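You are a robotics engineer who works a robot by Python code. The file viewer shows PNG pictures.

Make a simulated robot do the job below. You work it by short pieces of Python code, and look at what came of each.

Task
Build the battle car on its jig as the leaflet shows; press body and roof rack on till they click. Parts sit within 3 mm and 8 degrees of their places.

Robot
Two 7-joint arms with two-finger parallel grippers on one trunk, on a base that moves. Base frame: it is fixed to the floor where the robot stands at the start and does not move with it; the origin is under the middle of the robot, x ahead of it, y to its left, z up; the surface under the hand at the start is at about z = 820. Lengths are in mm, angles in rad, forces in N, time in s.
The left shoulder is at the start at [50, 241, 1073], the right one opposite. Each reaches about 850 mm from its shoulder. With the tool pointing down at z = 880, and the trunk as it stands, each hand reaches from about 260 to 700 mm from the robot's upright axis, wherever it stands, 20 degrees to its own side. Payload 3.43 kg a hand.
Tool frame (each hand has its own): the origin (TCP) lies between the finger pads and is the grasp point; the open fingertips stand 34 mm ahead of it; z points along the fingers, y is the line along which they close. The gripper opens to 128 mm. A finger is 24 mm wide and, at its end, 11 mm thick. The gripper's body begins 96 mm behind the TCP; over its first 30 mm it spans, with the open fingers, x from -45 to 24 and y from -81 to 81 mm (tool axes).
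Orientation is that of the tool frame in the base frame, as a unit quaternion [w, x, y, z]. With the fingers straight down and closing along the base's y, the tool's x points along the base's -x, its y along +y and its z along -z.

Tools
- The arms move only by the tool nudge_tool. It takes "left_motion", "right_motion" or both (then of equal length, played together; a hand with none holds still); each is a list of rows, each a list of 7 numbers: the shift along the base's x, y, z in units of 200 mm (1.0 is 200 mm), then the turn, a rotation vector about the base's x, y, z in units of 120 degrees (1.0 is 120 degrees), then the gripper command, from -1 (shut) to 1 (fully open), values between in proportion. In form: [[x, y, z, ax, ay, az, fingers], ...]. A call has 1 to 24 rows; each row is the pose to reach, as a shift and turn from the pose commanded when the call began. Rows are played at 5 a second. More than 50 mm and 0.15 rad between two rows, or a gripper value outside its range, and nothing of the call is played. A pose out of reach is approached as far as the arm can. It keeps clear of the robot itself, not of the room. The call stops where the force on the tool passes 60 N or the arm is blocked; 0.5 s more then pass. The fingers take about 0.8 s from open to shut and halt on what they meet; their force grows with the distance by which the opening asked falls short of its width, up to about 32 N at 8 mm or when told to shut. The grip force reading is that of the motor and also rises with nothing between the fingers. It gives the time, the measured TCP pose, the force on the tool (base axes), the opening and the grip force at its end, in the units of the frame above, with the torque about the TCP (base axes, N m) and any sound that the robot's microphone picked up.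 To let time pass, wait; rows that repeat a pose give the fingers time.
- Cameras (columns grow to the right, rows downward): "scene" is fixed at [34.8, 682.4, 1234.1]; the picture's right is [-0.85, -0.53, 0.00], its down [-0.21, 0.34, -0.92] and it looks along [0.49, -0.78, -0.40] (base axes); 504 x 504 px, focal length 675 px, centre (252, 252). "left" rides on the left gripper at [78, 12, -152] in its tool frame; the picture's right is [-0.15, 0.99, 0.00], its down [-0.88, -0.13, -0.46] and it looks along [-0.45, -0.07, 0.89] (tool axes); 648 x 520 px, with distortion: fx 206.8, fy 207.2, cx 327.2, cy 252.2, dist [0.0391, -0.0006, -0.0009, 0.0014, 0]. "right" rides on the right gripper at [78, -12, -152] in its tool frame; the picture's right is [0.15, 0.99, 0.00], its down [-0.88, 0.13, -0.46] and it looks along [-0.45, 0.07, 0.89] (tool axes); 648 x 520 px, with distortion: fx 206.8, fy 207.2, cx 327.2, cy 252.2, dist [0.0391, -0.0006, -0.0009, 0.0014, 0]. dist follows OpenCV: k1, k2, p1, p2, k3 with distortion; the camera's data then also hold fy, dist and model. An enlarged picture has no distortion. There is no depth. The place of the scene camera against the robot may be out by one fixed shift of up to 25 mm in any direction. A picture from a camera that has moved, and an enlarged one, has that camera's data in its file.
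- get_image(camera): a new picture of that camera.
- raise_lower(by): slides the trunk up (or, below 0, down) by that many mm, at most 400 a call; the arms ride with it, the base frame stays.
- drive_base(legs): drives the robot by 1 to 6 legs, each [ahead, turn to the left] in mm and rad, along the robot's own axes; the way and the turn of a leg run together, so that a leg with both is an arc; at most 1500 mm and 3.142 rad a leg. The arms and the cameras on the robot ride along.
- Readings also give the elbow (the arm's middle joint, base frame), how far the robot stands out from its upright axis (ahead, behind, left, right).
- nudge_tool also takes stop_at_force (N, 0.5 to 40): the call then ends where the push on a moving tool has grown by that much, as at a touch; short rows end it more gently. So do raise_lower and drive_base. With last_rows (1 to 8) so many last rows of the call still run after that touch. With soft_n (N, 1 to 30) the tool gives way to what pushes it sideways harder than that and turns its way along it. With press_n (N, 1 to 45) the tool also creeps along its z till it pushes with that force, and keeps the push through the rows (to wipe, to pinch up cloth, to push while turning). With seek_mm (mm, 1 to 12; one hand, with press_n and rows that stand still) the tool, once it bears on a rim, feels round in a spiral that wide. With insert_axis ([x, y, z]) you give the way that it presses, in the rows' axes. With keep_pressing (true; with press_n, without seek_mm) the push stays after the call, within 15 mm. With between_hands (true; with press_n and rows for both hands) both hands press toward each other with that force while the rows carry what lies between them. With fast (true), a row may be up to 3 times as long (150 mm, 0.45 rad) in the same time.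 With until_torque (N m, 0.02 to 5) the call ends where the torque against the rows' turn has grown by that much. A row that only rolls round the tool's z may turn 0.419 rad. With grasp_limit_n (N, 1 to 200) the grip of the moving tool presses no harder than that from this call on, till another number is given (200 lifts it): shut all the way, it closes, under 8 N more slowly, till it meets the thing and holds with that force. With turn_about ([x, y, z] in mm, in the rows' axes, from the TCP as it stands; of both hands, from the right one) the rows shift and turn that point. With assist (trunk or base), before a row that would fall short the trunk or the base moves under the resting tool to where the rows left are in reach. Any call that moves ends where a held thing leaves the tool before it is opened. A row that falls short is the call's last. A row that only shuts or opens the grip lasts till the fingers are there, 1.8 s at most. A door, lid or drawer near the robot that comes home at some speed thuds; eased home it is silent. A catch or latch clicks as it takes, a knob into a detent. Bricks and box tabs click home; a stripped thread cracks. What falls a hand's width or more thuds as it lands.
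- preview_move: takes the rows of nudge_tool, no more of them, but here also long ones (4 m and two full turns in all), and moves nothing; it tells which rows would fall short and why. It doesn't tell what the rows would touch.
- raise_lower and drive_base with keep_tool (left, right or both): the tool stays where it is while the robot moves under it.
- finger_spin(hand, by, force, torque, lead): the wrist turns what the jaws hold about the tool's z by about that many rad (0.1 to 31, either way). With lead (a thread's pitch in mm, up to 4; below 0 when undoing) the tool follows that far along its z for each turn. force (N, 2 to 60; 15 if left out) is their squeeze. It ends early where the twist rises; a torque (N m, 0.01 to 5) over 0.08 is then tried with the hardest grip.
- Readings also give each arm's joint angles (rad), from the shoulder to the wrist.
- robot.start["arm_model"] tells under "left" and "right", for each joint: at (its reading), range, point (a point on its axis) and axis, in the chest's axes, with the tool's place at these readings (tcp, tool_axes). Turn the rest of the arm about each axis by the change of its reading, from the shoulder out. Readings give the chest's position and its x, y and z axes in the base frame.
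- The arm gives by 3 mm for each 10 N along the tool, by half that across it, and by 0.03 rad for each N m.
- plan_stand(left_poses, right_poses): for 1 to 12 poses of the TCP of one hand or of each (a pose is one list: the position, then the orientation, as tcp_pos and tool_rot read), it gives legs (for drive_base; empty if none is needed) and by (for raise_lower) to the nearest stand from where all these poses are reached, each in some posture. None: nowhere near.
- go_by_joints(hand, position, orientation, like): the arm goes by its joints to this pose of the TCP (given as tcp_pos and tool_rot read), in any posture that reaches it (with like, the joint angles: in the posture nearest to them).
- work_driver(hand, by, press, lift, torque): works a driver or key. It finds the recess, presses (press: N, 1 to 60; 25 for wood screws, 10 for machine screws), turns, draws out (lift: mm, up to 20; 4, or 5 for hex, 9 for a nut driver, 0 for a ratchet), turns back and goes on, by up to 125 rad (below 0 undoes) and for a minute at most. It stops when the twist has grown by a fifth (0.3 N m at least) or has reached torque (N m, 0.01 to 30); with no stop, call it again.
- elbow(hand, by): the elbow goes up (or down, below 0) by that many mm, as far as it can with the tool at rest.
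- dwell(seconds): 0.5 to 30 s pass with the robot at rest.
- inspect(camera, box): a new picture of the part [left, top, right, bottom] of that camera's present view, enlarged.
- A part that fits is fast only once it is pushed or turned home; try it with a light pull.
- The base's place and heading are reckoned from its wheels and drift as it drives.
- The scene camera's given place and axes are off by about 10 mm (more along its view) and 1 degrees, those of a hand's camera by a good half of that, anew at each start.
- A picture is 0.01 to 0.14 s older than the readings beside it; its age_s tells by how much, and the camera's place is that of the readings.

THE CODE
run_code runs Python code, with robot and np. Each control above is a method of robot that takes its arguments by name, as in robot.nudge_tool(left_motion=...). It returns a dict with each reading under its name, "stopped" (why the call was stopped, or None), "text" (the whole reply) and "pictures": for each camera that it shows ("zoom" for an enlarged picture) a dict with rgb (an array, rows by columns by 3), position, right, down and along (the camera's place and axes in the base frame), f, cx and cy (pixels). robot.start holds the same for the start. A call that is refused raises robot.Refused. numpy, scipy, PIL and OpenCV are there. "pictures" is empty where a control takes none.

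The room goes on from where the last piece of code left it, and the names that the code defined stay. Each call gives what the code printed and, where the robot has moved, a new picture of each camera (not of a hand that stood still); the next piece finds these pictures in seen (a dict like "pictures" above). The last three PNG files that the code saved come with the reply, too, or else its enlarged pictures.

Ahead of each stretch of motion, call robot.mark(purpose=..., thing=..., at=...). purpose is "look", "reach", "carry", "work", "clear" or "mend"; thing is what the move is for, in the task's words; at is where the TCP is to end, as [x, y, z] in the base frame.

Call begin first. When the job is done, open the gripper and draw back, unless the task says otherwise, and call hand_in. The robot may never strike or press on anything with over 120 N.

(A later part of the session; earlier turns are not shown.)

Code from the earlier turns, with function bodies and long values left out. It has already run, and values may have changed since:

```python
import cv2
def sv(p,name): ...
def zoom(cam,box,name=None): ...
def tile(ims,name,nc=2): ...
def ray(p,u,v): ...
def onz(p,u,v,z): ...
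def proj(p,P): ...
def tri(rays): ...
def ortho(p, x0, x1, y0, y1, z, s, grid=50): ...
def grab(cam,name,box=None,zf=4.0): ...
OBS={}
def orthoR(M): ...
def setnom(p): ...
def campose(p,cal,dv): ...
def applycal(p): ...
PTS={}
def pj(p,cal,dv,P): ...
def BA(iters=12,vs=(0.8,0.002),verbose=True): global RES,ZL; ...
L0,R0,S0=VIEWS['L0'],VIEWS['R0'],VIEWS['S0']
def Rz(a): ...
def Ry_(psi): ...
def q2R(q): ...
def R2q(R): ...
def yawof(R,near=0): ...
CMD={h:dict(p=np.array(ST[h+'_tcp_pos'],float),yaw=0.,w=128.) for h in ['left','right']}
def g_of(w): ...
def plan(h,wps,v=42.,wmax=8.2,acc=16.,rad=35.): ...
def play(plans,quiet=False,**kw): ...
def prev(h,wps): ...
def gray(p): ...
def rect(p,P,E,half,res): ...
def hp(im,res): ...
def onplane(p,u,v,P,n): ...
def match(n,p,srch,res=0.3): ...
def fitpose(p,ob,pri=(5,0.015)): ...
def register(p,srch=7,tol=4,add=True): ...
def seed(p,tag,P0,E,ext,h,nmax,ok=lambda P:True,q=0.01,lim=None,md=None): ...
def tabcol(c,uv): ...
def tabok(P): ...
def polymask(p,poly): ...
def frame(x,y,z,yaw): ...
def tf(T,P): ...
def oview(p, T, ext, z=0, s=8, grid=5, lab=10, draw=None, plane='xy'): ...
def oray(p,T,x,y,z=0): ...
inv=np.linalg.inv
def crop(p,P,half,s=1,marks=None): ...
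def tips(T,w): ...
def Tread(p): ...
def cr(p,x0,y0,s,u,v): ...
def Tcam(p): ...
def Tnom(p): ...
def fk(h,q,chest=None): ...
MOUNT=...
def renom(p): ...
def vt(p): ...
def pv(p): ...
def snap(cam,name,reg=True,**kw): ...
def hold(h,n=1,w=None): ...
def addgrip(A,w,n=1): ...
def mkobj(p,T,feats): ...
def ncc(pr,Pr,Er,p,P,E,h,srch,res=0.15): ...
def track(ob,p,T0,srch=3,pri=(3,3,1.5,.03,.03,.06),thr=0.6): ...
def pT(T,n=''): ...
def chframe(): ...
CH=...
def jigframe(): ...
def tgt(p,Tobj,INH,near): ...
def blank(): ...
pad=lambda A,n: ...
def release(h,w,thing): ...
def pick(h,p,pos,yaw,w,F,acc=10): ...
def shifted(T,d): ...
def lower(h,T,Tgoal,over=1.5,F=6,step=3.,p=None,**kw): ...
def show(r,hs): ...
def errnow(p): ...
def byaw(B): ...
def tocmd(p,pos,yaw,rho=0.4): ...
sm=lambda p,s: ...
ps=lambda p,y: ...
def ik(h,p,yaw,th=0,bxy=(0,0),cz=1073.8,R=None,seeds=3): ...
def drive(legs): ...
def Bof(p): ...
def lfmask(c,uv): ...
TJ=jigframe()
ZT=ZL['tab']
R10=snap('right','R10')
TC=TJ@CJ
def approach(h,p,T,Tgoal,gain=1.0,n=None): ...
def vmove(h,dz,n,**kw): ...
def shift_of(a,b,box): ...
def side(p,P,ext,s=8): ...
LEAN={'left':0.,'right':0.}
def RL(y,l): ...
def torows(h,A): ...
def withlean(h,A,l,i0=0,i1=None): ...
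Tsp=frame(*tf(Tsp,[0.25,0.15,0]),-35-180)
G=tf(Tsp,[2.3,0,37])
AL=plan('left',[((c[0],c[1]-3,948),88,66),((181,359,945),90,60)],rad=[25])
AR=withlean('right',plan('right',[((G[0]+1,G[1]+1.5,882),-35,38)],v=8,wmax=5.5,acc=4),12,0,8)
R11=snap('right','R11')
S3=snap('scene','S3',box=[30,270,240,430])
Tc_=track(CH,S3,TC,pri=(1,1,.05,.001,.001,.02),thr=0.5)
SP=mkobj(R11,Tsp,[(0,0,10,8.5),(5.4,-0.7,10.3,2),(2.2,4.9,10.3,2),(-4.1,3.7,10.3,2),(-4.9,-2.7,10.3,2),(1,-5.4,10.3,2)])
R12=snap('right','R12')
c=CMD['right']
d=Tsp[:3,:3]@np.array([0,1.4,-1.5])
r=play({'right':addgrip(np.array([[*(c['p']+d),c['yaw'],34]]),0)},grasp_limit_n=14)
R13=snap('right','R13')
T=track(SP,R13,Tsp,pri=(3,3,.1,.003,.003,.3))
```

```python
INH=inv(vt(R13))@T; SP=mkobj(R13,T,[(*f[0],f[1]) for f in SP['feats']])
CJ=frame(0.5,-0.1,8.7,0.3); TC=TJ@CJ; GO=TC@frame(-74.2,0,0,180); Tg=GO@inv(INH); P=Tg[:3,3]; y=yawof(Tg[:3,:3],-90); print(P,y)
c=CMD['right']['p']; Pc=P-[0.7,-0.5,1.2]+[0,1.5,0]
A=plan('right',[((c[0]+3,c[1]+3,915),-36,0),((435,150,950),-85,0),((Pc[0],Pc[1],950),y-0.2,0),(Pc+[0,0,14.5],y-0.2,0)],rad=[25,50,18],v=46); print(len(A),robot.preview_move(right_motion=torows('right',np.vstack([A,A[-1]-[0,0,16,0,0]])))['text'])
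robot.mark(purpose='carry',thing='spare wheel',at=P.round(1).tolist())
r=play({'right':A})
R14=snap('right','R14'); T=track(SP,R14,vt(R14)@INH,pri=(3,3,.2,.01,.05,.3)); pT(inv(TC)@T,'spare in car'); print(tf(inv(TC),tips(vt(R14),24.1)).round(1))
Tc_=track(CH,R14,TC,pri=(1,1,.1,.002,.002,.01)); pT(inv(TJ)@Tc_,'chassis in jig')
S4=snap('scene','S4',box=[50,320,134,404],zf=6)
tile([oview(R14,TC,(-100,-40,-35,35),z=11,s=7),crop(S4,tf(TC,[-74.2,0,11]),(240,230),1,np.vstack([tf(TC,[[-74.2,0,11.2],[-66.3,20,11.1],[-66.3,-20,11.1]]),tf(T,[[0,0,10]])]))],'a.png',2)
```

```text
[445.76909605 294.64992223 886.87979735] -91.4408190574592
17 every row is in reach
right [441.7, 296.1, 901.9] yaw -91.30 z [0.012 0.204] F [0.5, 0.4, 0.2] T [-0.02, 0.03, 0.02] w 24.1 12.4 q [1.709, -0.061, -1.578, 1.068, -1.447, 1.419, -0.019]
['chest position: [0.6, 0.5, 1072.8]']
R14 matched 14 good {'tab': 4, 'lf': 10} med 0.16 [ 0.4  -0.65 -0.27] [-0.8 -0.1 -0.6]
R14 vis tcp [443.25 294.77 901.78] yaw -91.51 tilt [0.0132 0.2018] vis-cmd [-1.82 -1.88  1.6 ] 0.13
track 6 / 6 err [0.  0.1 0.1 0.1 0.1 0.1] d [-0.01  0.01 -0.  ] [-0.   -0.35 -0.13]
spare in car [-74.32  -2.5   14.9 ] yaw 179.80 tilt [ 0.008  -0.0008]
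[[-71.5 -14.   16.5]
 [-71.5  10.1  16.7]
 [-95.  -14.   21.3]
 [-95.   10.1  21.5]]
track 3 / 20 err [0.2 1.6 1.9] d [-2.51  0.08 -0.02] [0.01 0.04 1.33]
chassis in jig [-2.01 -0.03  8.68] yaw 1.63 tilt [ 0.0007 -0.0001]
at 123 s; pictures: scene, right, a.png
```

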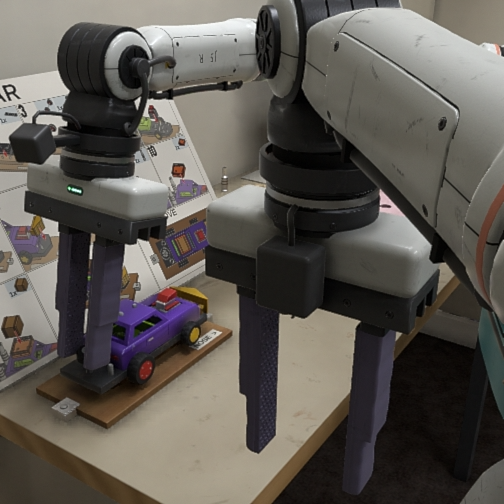

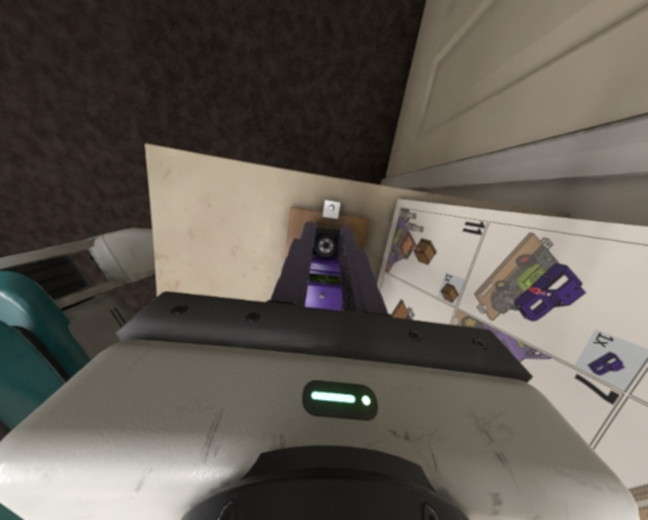

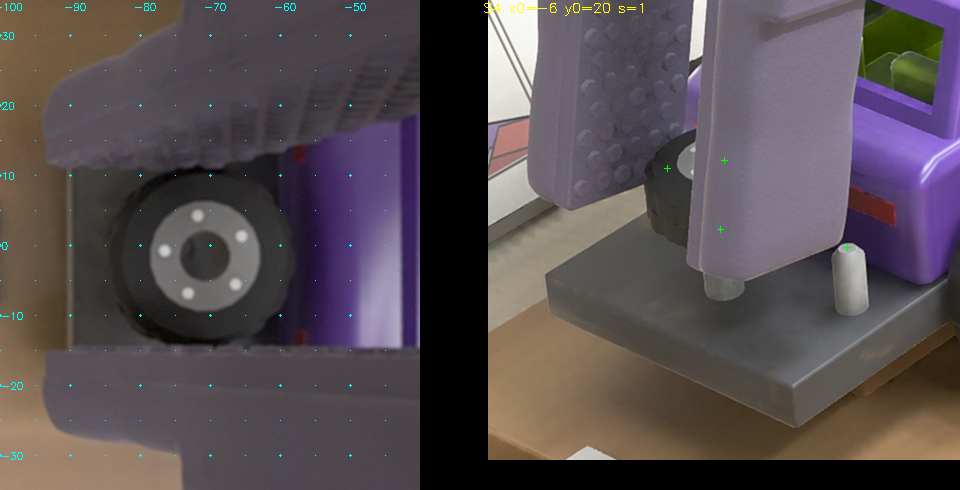

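```python
GO=TC@frame(-74.5,0,0,180)
r=lower('right',T,shifted(GO,[-0.6,0,0]),F=5,over=1.5,step=1.5,p=R14)
R15=snap('right','R15'); T=track(SP,R15,vt(R15)@INH,pri=(3,3,.5,.02,.08,.3)); pT(inv(TC)@T,'spare in car'); print(tf(inv(TC),tips(vt(R15),24.1)).round(1))
tile([oview(R15,TC,(-100,-40,-35,35),z=11,s=7),zoom('scene',[50,320,134,404])['rgb']],'a.png',2)
```

```text
lower [  1.9    0.11 -14.9 ] dyaw 0.20
right [444.7, 296.9, 887.4] yaw -90.90 z [0.013 0.202] F [0.5, 0.4, 1.9] T [-0.04, 0.02, 0.0] w 24.1 12.8 q [1.684, -0.059, -1.592, 1.063, -1.459, 1.396, -0.037]
['chest position: [0.5, 0.4, 1072.8]']
aim [447.  296.8 883.8 -91.4   0. ]
R15 matched 15 good {'tab': 5, 'lf': 10} med 0.11 [ 0.65 -1.   -0.89] [ 0.1  0.8 -1.1]
R15 vis tcp [446.63 294.64 886.93] yaw -90.99 tilt [0.0123 0.2024] vis-cmd [-0.34 -2.13  3.15] 0.45
track 6 / 6 err [0.  0.1 0.1 0.1 0.1 0.2] d [-0.16  0.01  0.05] [-0.01  0.58 -0.15]
spare in car [-74.14   0.93   0.1 ] yaw -179.72 tilt [-0.0078 -0.002 ]
[[-71.4 -10.5   1.6]
 [-71.6  13.6   1.8]
 [-94.9 -10.8   6.5]
 [-95.1  13.3   6.7]]
at 126 s; pictures: scene, right, a.png
```

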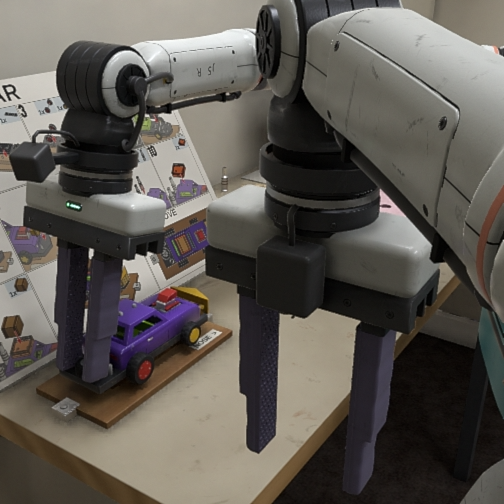

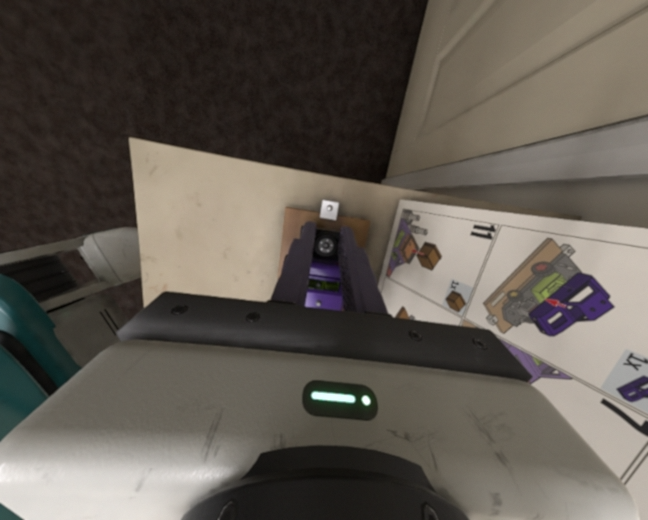

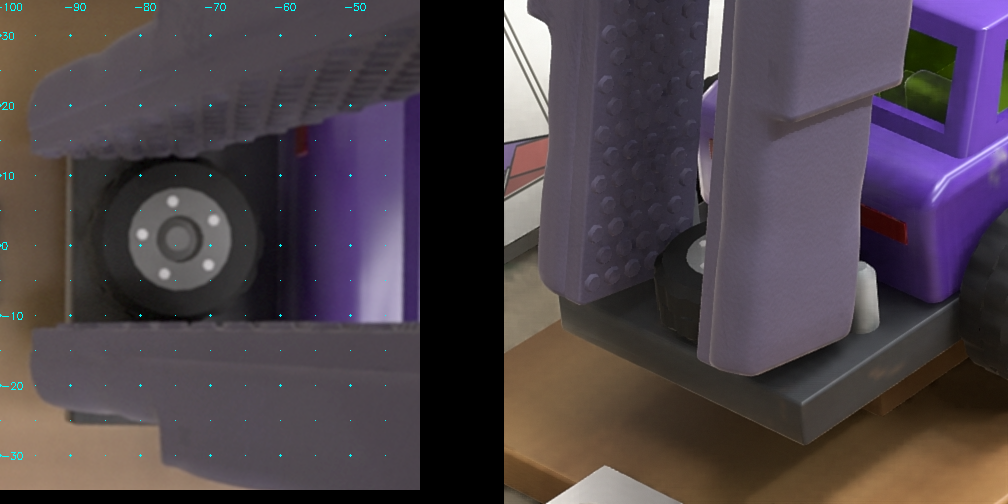

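```python
T0=frame(0,0,ZT,0)
tile([oview(R10,T0,(440,780,-400,-80),z=0,s=2.2,grid=10,lab=20),oview(L0,T0,(440,780,-400,-80),z=0,s=2.2,grid=10,lab=20),oview(R10,T0,(440,530,-220,-130),z=21,s=5),oview(R10,frame(*PTS['st2'][:2],ZT,0),(-20,20,-20,20),z=44,s=8)],'a.png',2)
```

```text
at 126 s; pictures: a.png
```

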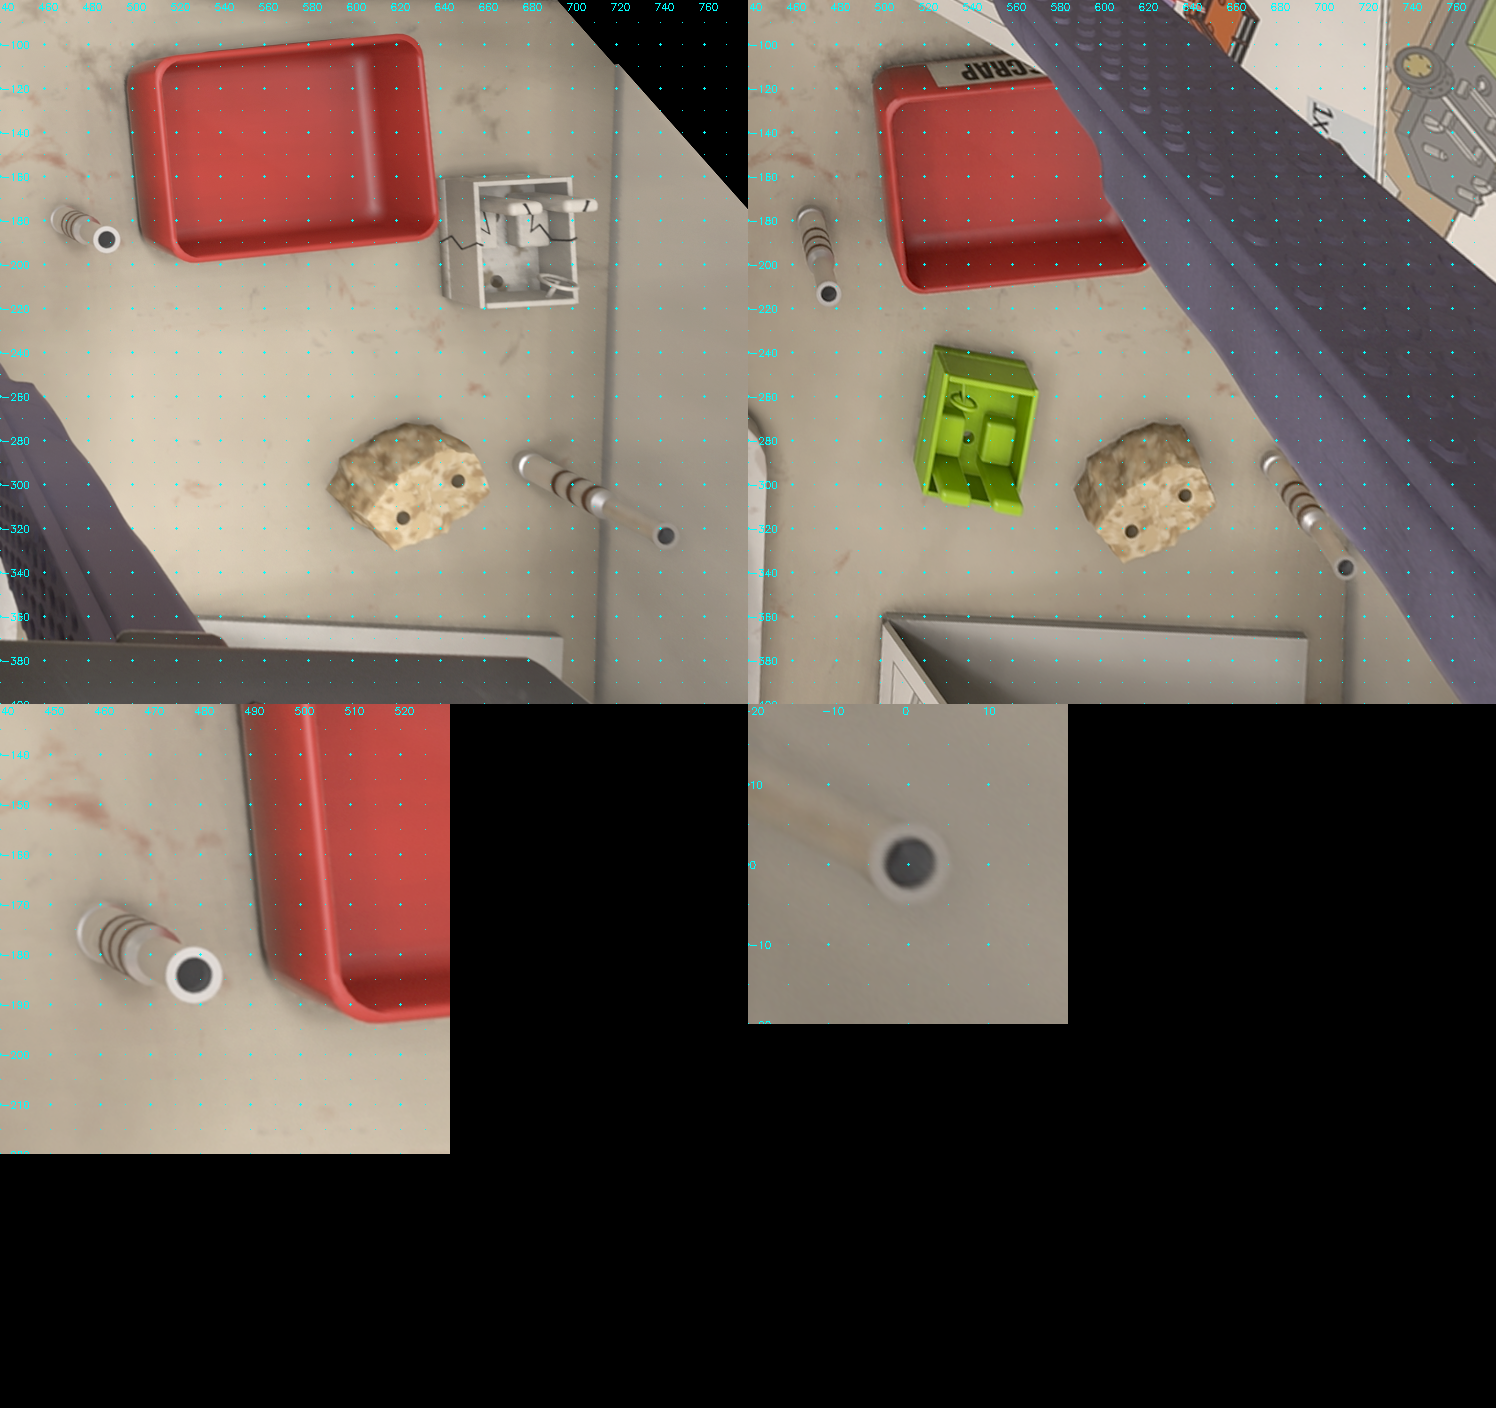

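```python
def stgrip(xy,psi,lam,a,zc):
    l=np.radians(lam); return tf(frame(*xy,ZT,psi+180),[-a+12*np.cos(l)-34*np.sin(l),0,zc+12*np.sin(l)+34*np.cos(l)])
r=release('right',32,'spare wheel'); assert r['right_gripper_width']>28
c=CMD['right']['p']; G=stgrip(PTS['st1'][:2],-91.5,20,4,14.5); print(G)
A=plan('right',[((c[0],c[1]+2,952),-91.5,32),((G[0]+1,G[1]+2,945),-91.5,28),(G+[1,2,38],-91.5,28)],rad=[20,22],v=46)
A=withlean('right',A,20,3,len(A)-2); print(len(A),robot.preview_move(right_motion=torows('right',np.vstack([A,A[-1]-[0,0,40,0,0,0]])))['text'])
robot.mark(purpose='reach',thing='first exhaust stack',at=G.round(1).tolist())
r=play({'right':A}); LEAN['right']=20.
R16=snap('right','R16'); S5=snap('scene','S5',box=[50,320,134,404],zf=6)
Ts=frame(*PTS['st1'][:2],ZT,88.5); print(tf(inv(Ts),tips(vt(R16),r['right_gripper_width'])).round(1))
tile([oview(R16,Ts,(-25,25,-25,25),z=44,s=8),oview(S5,TC,(-85,-55,-28,28),z=11.1,s=9),S5['rgb']],'a.png',3)
```

```text
right [445.3, 296.4, 887.3] yaw -90.90 z [0.013 0.202] F [-1.2, 0.6, 0.8] T [0.0, -0.01, 0.04] w 31.8 0.0 q [1.682, -0.059, -1.593, 1.065, -1.461, 1.396, -0.037]
['chest position: [0.6, 0.4, 1072.7]']
[ 467.94467488 -183.41345438  870.16844919]
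16 every row is in reach
right [468.2, -183.2, 909.0] yaw -91.23 z [0.018 0.334] F [0.2, -0.3, 0.4] T [0.0, 0.02, 0.03] w 29.1 0.1 q [1.665, 1.593, -1.456, 2.11, -1.272, 1.466, -0.621]
['chest position: [0.6, 0.4, 1073.1]']
R16 matched 38 good {'tab': 24, 'lf': 12} med 0.18 [-0.18 -0.49  0.55] [ 1.5 -0.2  0. ]
R16 vis tcp [ 468.43 -184.18  909.64] yaw -91.28 tilt [0.0172 0.3358] vis-cmd [-0.51 -2.77  1.47] 0.22
[[ -5.   13.7  53.8]
 [ -5.  -15.4  54.1]
 [ 17.6  13.8  61.9]
 [ 17.7 -15.3  62.2]]
at 130 s; pictures: scene, right, a.png
```

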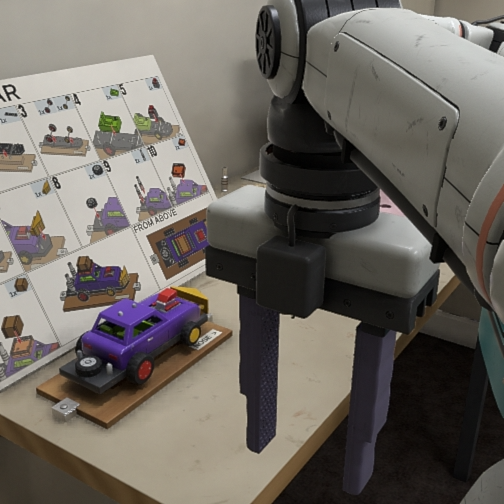

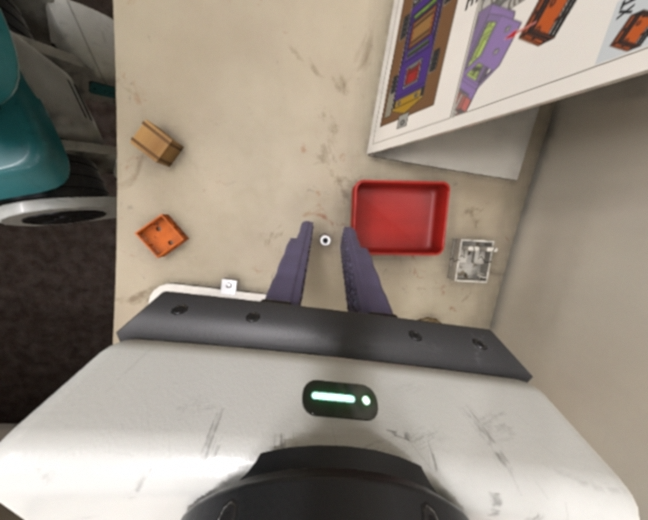

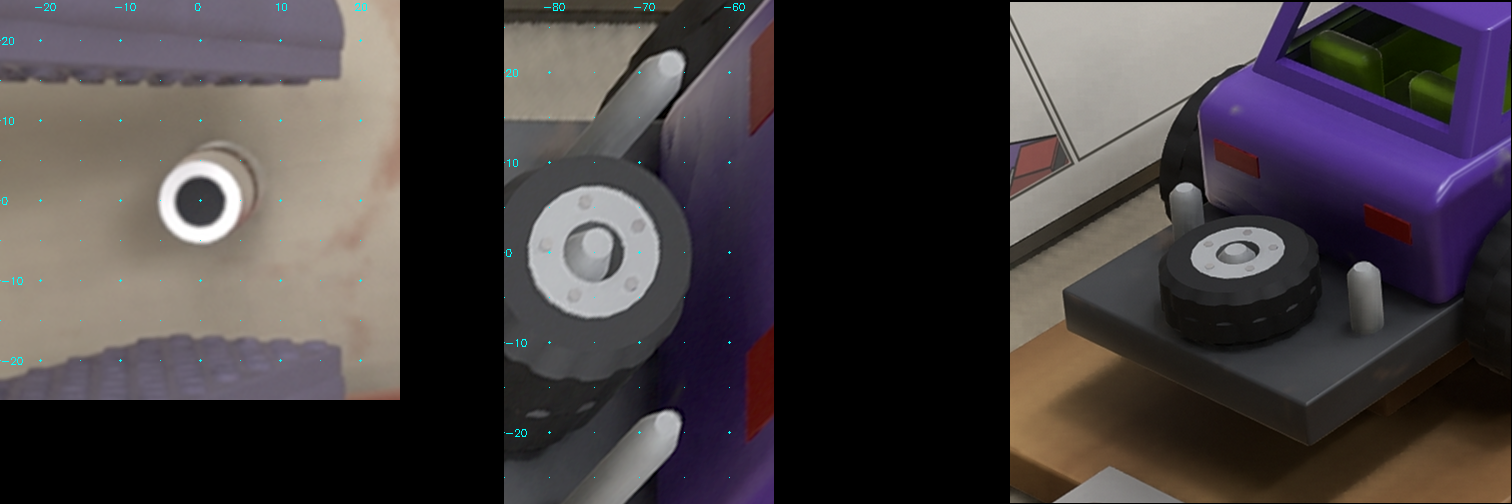

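```python
Ts=Ts@frame(-0.05,-0.1,0,0); c=CMD['right']; d=Ts[:3,:3]@np.array([0.7,0.5,14.2-53.9])
r=play({'right':addgrip(addgrip(plan('right',[(c['p']+d,c['yaw'],22)],acc=8),22),0)},grasp_limit_n=7.5)
R17=snap('right','R17'); print(tf(inv(Ts),tips(vt(R17),r['right_gripper_width'])).round(1),tf(inv(Ts),R17['position']))
S6=snap('scene','S6',box=[258,175,342,259],zf=6)
tile([oview(R17,Ts,(-15,25,-15,15),z=44,s=10),side(S6,Ts[:3,3],(-22,22,-5,50),8)],'a.png',2)
```

```text
right [466.6, -180.9, 870.5] yaw -91.23 z [0.018 0.334] F [-0.2, -0.5, 0.7] T [0.0, 0.03, -0.02] w 10.5 12.3 q [1.585, 1.611, -1.511, 2.136, -1.337, 1.351, -0.644]
['chest position: [0.6, 0.4, 1073.1]']
R17 matched 34 good {'tab': 24, 'lf': 9} med 0.18 [-0.02 -0.11  0.46] [0.4 0.8 0.9]
R17 vis tcp [ 466.49 -182.78  870.96] yaw -91.26 tilt [0.0167 0.3348] vis-cmd [-1.97 -2.08  2.49] 0.24
[[-3.6  6.5 15.2]
 [-3.6 -4.  15.3]
 [19.   6.6 23.3]
 [19.  -3.9 23.4]] [ 18.52574195  15.44523778 228.16084987]
at 133 s; pictures: scene, right, a.png
```

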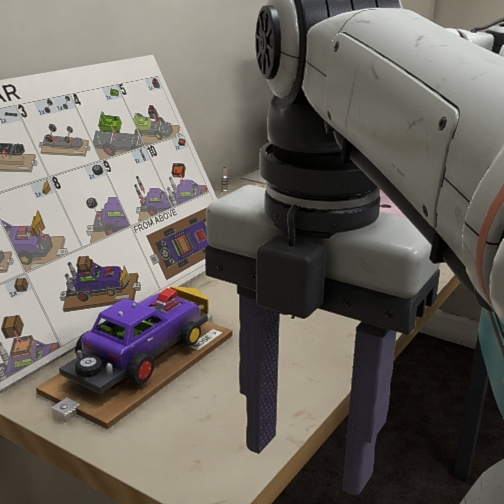

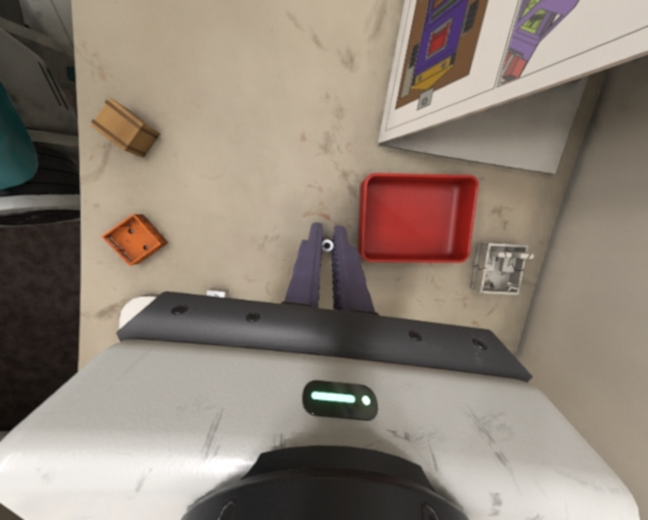

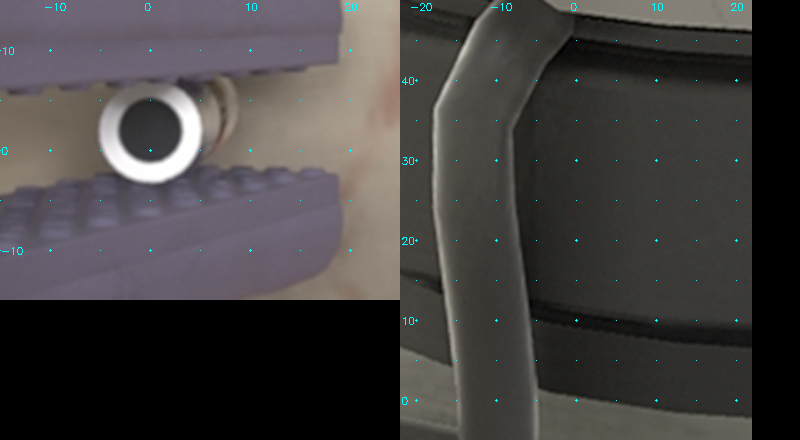

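```python
T=Ts@frame(0.1,1.9,0,0); INH=inv(vt(R17))@T
def ringfit(p,T,z=44,r0=3.1):
    # centre of the dark bore at the stack's top, in frame T
    im=cv2.cvtColor(oview(p,T,(-8,8,-8,8),z=z,s=20,grid=0),cv2.COLOR_RGB2GRAY).astype(np.float32)
    yy,xx=np.mgrid[-90:91,-90:91]/20.; rr=np.hypot(xx,yy); K=((rr>r0)&(rr<r0+1.2))*1./((rr>r0)&(rr<r0+1.2)).sum()-((rr<r0)&(rr>r0-1.2))*1./((rr<r0)&(rr>r0-1.2)).sum()
    C=cv2.filter2D(im,-1,K.astype(np.float32)); j,i=np.unravel_index(C.argmax(),C.shape); return np.array([-8+i/20,8-j/20])
top0=ringfit(R17,T); print(top0)
GO=TC@frame(-66.4,20.9,0,180); Tg=GO@inv(INH); P=Tg[:3,3]; y=yawof(Tg[:3,:3],-90); print(P,y)
c=CMD['right']['p']; Pc=P-[-1.2,-2,1.8]+[0,2.5,0]
A=plan('right',[((c[0],c[1],925),-91.5,0),((Pc[0],100,962),y-0.2,0),((Pc[0],Pc[1]+2,962),y-0.2,0),(Pc+[0,0,15],y-0.2,0)],rad=[25,50,14],v=46); print(len(A),robot.preview_move(right_motion=torows('right',np.vstack([A,A[-1]-[0,0,16,0,0]])))['text'])
robot.mark(purpose='carry',thing='first exhaust stack',at=P.round(1).tolist())
r=play({'right':A},grasp_limit_n=14)
R18=snap('right','R18'); T=vt(R18)@INH; pT(inv(TC)@T,'stack in car'); print(ringfit(R18,T)-top0)
S7=snap('scene','S7',box=[40,305,124,389],zf=6)
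circ=lambda T,r,z,n=16: tf(T,[[r*np.cos(a),r*np.sin(a),z] for a in np.arange(n)*2*np.pi/n])
tile([oview(R18,T,(-15,25,-15,15),z=44,s=10),oview(R18,TC,(-100,-40,-35,35),z=11.1,s=7),crop(S7,tf(TC,[-70,10,15]),(200,170),1.5,np.vstack([circ(T,6.2,0),tf(GO,[[0,0,11.1]])]))],'a.png',3)
```

```text
[-0.1   0.05]
[466.29161012 280.32367204 900.84544552] -91.31672891839465
15 every row is in reach
right [466.2, 283.4, 916.0] yaw -91.23 z [0.018 0.334] F [0.5, -0.5, 0.4] T [0.01, 0.0, -0.01] w 10.5 13.1 q [1.7, 0.091, -1.545, 1.208, -1.463, 1.309, -0.031]
['chest position: [-0.0, 0.3, 1071.8]']
R18 matched 17 good {'tab': 6, 'lf': 11} med 0.21 [-0.02  0.05 -0.3 ] [0.1 0.6 1.3]
R18 vis tcp [467.34 282.58 915.56] yaw -91.30 tilt [0.0171 0.3345] vis-cmd [-0.15 -2.25  1.51] 0.22
stack in car [-68.67  21.89  14.71] yaw -179.98 tilt [-0.0002 -0.0002]
[0. 0.]
at 136 s; pictures: scene, right, a.png
```

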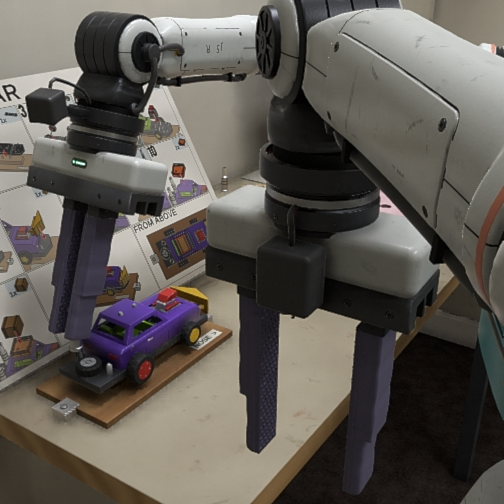

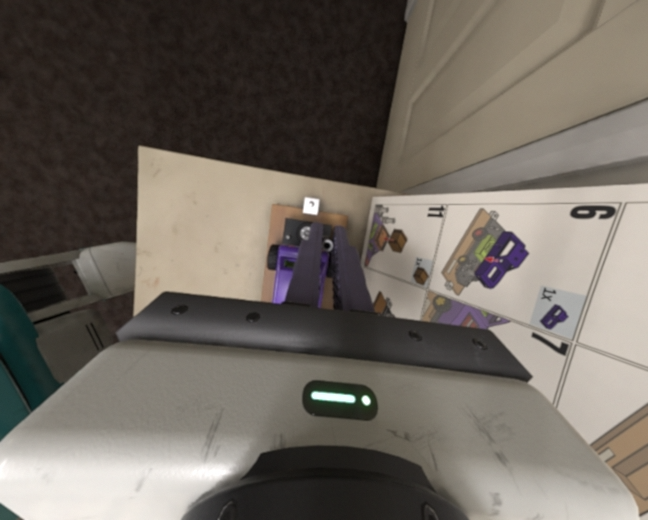

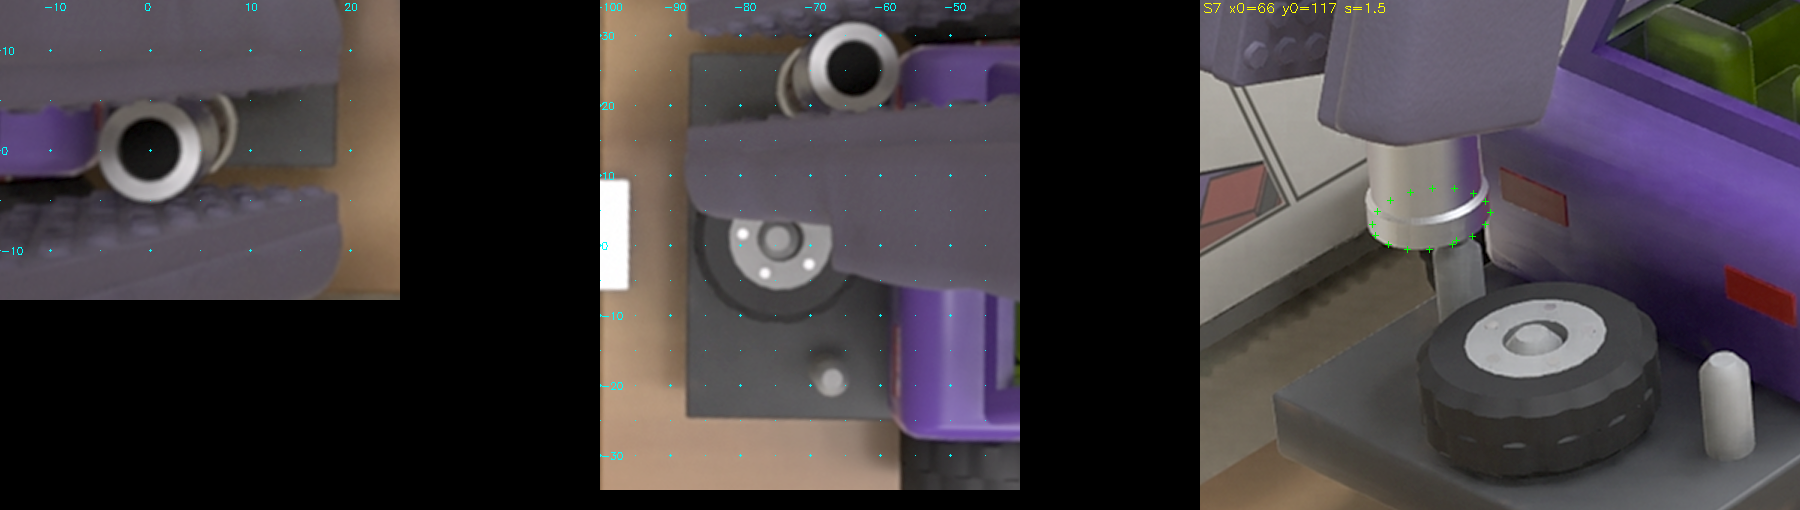

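```python
GO=TC@frame(-66.45,20.8,0,180)
r=lower('right',T,GO,F=4,over=1.5,step=1.0,p=R18)
def stcheck(nm,sn):
    p=snap('right',nm); T=vt(p)@INH; pT(inv(TC)@T,'stack in car'); print('top shift',ringfit(p,T)-top0)
    s=snap('scene',sn,box=[40,305,124,389],zf=6)
    tile([oview(p,TC,(-100,-40,-35,35),z=11.1,s=7),crop(s,tf(TC,[-70,0,15]),(200,170),1.5,np.vstack([circ(T,6.2,0),tf(GO,[[0,0,11.1]])]))],'a.png',2)
    return p,T
R19,T=stcheck('R19','S8')
```

```text
lower [ -1.16  -2.19 -14.71] dyaw -0.02
right [464.2, 282.2, 901.0] yaw -91.15 z [0.017 0.334] F [-0.5, -0.3, 0.6] T [0.02, -0.02, -0.01] w 10.5 13.0 q [1.677, 0.103, -1.559, 1.236, -1.482, 1.285, -0.019]
['chest position: [-0.0, 0.3, 1071.8]']
aim [466.3 282.6 897.8 -91.5   0. ]
R19 matched 16 good {'tab': 6, 'lf': 10} med 0.19 [ 0.32 -0.27  0.14] [-0.4  1.1 -1. ]
R19 vis tcp [465.81 280.37 900.9 ] yaw -91.27 tilt [0.0169 0.3347] vis-cmd [-0.53 -2.27  3.07] 0.26
stack in car [-66.43  20.42   0.05] yaw -179.96 tilt [-0.0001 -0.0002]
top shift [0. 0.]
at 140 s; pictures: scene, right, a.png
```

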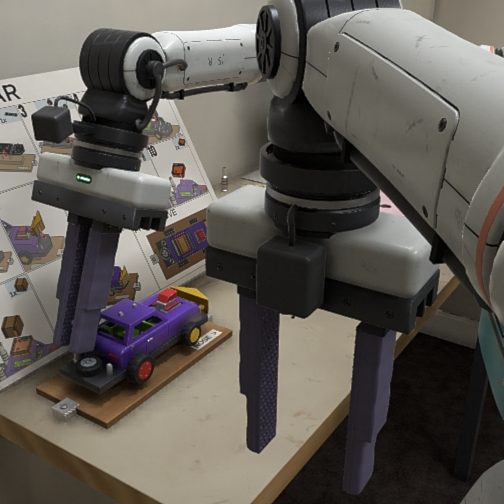

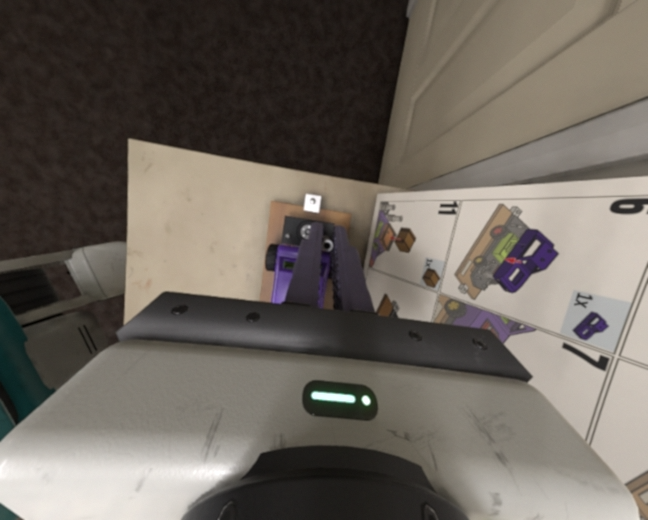

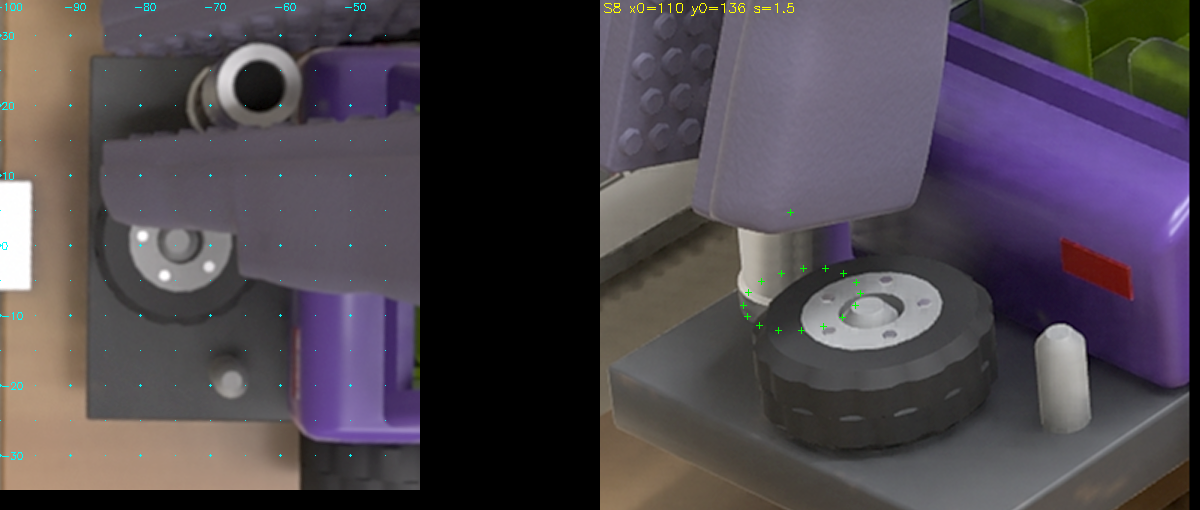

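```python
S9=snap('scene','S9',box=[0,20,252,380],zf=2); Tv=vt(R19)
Rm=MOUNT['right'][0]; Cc=Tcam(R19)
cb=np.array([[x,y,z] for x in(-21,21) for y in(-21,21) for z in(0,-23)])
print(tf(inv(Tv),tf(Cc,cb)).round(0),tf(inv(Tv),S9['position']))
mk=np.vstack([tf(Cc,cb),tf(Tv,[[x,y,z] for x in(-24,24) for y in(-65,65) for z in(-96,)]),tf(Tv,[[0,0,-236]])])
tile([crop(S9,tf(Tv,[10,0,-150]),(190,230),2,mk)],'a.png',1)
```

```text
[[  96.  -36. -150.]
 [ 106.  -37. -170.]
 [  59.  -30. -169.]
 [  69.  -32. -189.]
 [ 102.    6. -150.]
 [ 112.    4. -170.]
 [  65.   11. -169.]
 [  75.   10. -189.]] [ 473.22942343 -438.68602696 -176.94296694]
at 140 s; pictures: a.png
```

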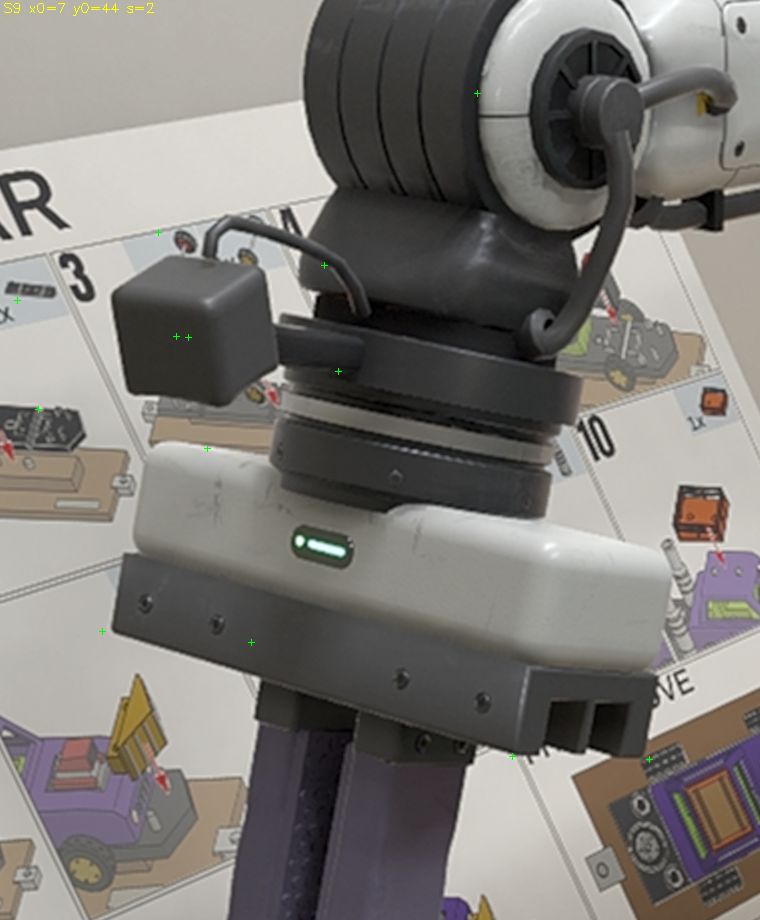

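```python
r=release('right',22,'first exhaust stack'); assert r['right_gripper_width']>18
c=CMD['right']['p']; G=stgrip(PTS['st2'][:2],-193,27,3.7,14.2); print(G)
A=plan('right',[((c[0],c[1]+1,965),-91.5,22),((475,-130,960),-160,26),((G[0]-3,G[1]+2,935),-193,26),(G+[-1,2,38],-193,26)],rad=[18,60,14],v=46)
A=withlean('right',A,27,3,12); print(len(A),robot.preview_move(right_motion=torows('right',np.vstack([A,A[-1]-[0,0,40,0,0,0]])))['text'])
robot.mark(purpose='reach',thing='second exhaust stack',at=G.round(1).tolist())
r=play({'right':A}); LEAN['right']=27.
R20=snap('right','R20'); S10=snap('scene','S10',box=[40,305,124,389],zf=6)
Ts=frame(*PTS['st2'][:2],ZT,-13); print(tf(inv(Ts),tips(vt(R20),r['right_gripper_width'])).round(1),ringfit(R20,Ts),ringfit(R10,Ts),tf(inv(Ts),R20['position']))
tile([oview(R20,Ts,(-25,45,-25,25),z=44,s=8),oview(S10,TC,(-85,-55,-28,28),z=11.1,s=9),S10['rgb']],'a.png',3)
```

```text
right [464.2, 282.1, 900.9] yaw -91.15 z [0.017 0.334] F [0.4, 0.6, 0.1] T [-0.03, -0.01, 0.0] w 21.5 0.0 q [1.677, 0.103, -1.559, 1.236, -1.482, 1.285, -0.019]
['chest position: [-0.0, 0.3, 1071.8]']
[ 670.37395333 -288.92799662  869.55676619]
19 every row is in reach
right [668.1, -291.0, 908.7] yaw -192.51 z [ 0.436 -0.11 ] F [0.1, 0.4, 0.0] T [0.0, -0.04, 0.03] w 25.0 0.0 q [1.833, 1.361, -1.724, 1.698, -1.892, 1.408, 0.963]
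['chest position: [-0.0, 0.3, 1071.6]']
R20 matched 2 good {'tab': 2} med 0.30 [-6.8  -0.02 -0.4 ] [   1.7   37.9 -115.3]
R20 vis tcp [ 652.5  -291.35  908.61] yaw -199.06 tilt [ 0.3846 -0.158 ] vis-cmd [-16.87  -4.42   1.05] -6.06
[[-20.8   4.8  52.8]
 [-23.6 -20.   53.4]
 [  0.9   2.7  62.8]
 [ -1.9 -22.2  63.4]] [0.4  6.75] [0.1 0.2] [-16.64973775   9.15167665 266.85535666]
at 145 s; pictures: scene, right, a.png
```

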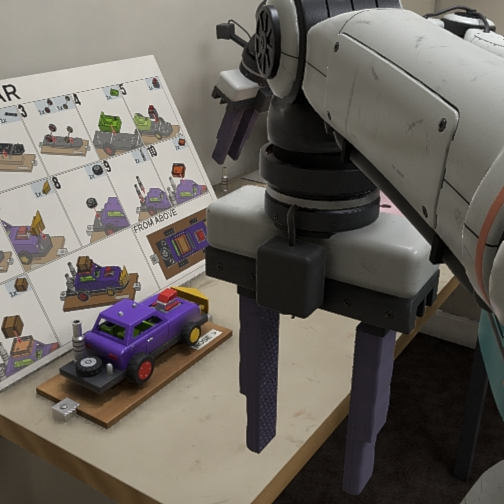

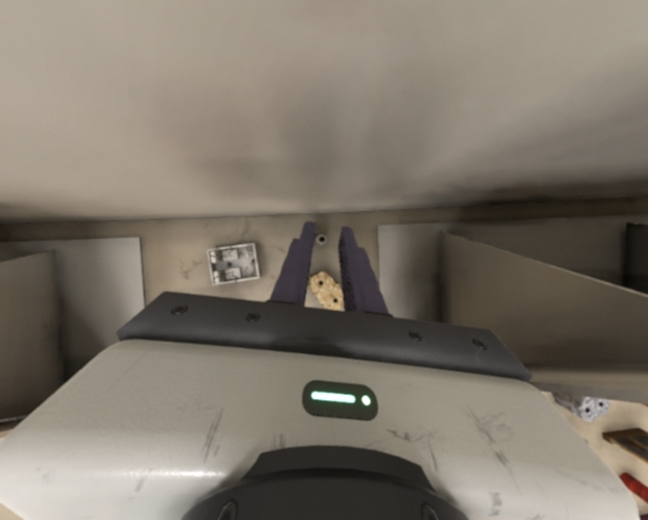

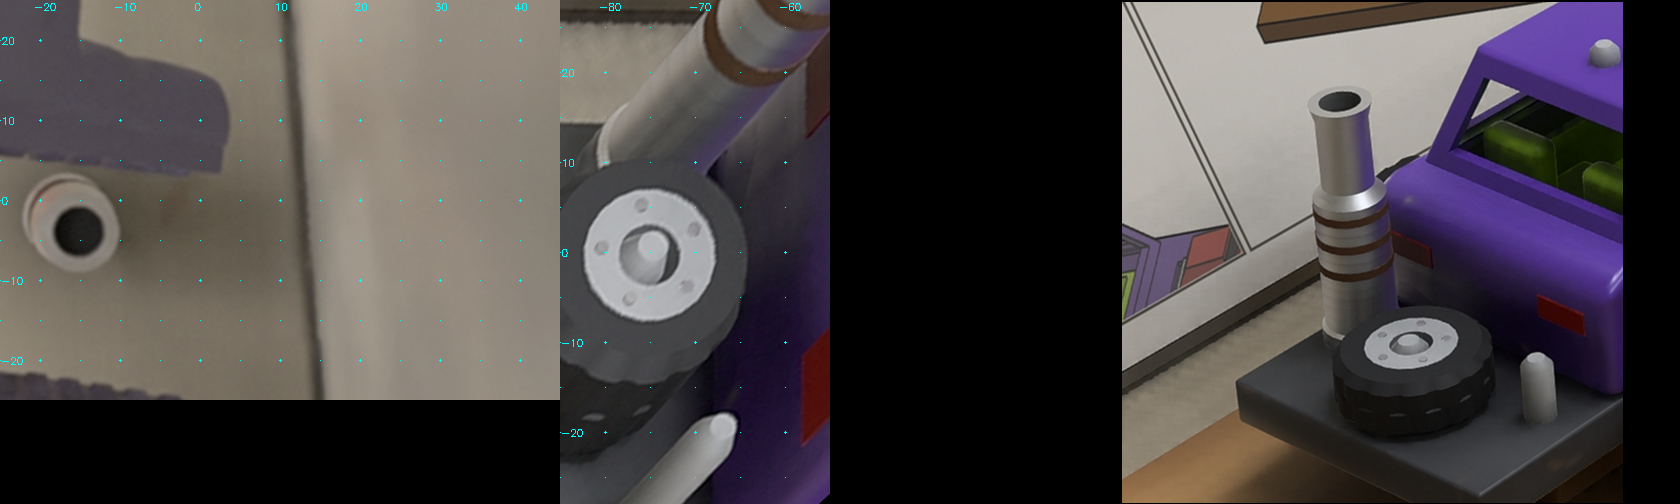

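```python
def unreg(p):
    for n in OBS: OBS[n].pop(p['name'],None)
    p['dv']=np.zeros(6); applycal(p)
unreg(R20); pv(R20); e=ringfit(R20,Ts); print(e)
Ts=Ts@frame(*e,0,0); tp_=tf(inv(Ts),tips(vt(R20),25)); print(tp_.round(1))
tile([oview(R20,Ts,(-25,45,-25,25),z=44,s=8),oview(R20,frame(*PTS['rock2'][:2],ZT,0),(-35,15,-30,15),z=PTS['rock2'][2]-ZT,s=8)],'a.png',2); print(PTS['rock1']-PTS['rock2'])
```

```text
R20 vis tcp [ 667.65 -292.52  908.74] yaw -192.59 tilt [ 0.4344 -0.1123] vis-cmd [-1.73 -5.59  1.18] 0.41
[ 1.15 -0.1 ]
[[ -7.    8.   53.2]
 [ -6.9 -17.   53.5]
 [ 14.5   8.2  63.9]
 [ 14.6 -16.8  64.3]]
[-22.91471515 -15.64698237  -0.01325292]
at 145 s; pictures: a.png
```

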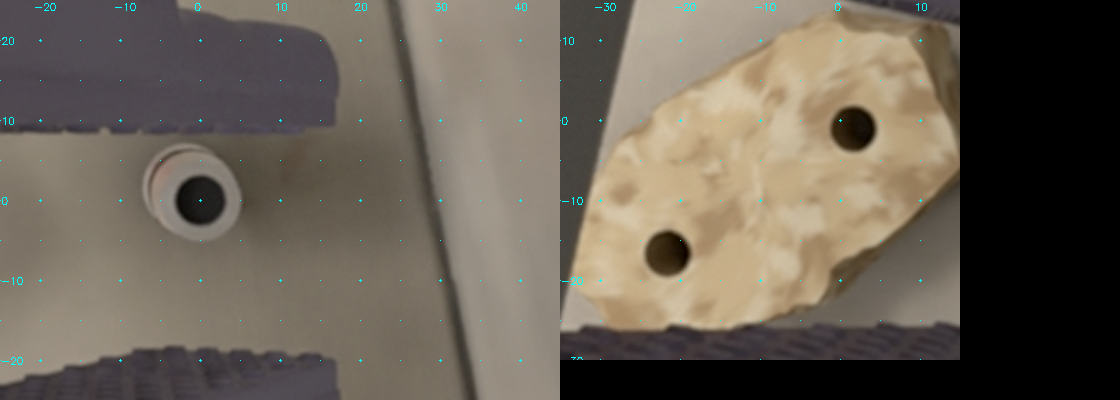

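```python
def slide(h,d,n,w=None):
    c=CMD[h]; t=np.arange(1,n+1)/n; sz=(1-np.cos(np.pi*t))/2; sl=np.minimum(1,t*3.5)
    return np.array([[*(c['p']+d*[a,a,b]),c['yaw'],c['w'] if w is None else w] for a,b in zip(sl,sz)])
d=Ts[:3,:3]@np.array([3.0,2.9,13.8-53.3])
r=play({'right':slide('right',d,7)})
R21=snap('right','R21',reg=False,box=[160,150,486,330]); pv(R21); e=ringfit(R21,Ts); Ts=Ts@frame(*e,0,0); print(e,tf(inv(Ts),tips(vt(R21),25)).round(1))
tile([oview(R21,Ts,(-25,45,-25,25),z=44,s=8)],'a.png',1)
```

```text
right [671.4, -286.1, 870.9] yaw -192.51 z [ 0.436 -0.11 ] F [0.7, -0.2, -0.1] T [-0.03, -0.04, 0.0] w 25.0 0.1 q [1.752, 1.353, -1.751, 1.698, -1.93, 1.314, 1.007]
['chest position: [-0.0, 0.4, 1071.6]']
R21 vis tcp [ 670.81 -287.24  870.14] yaw -192.63 tilt [ 0.4344 -0.1133] vis-cmd [-2.14 -2.46  2.09] 0.37
[-0.25  0.9 ] [[ -4.8  12.9  14.6]
 [ -4.7 -12.1  15. ]
 [ 16.6  13.1  25.3]
 [ 16.7 -11.9  25.7]]
at 147 s; pictures: scene, right, a.png
```

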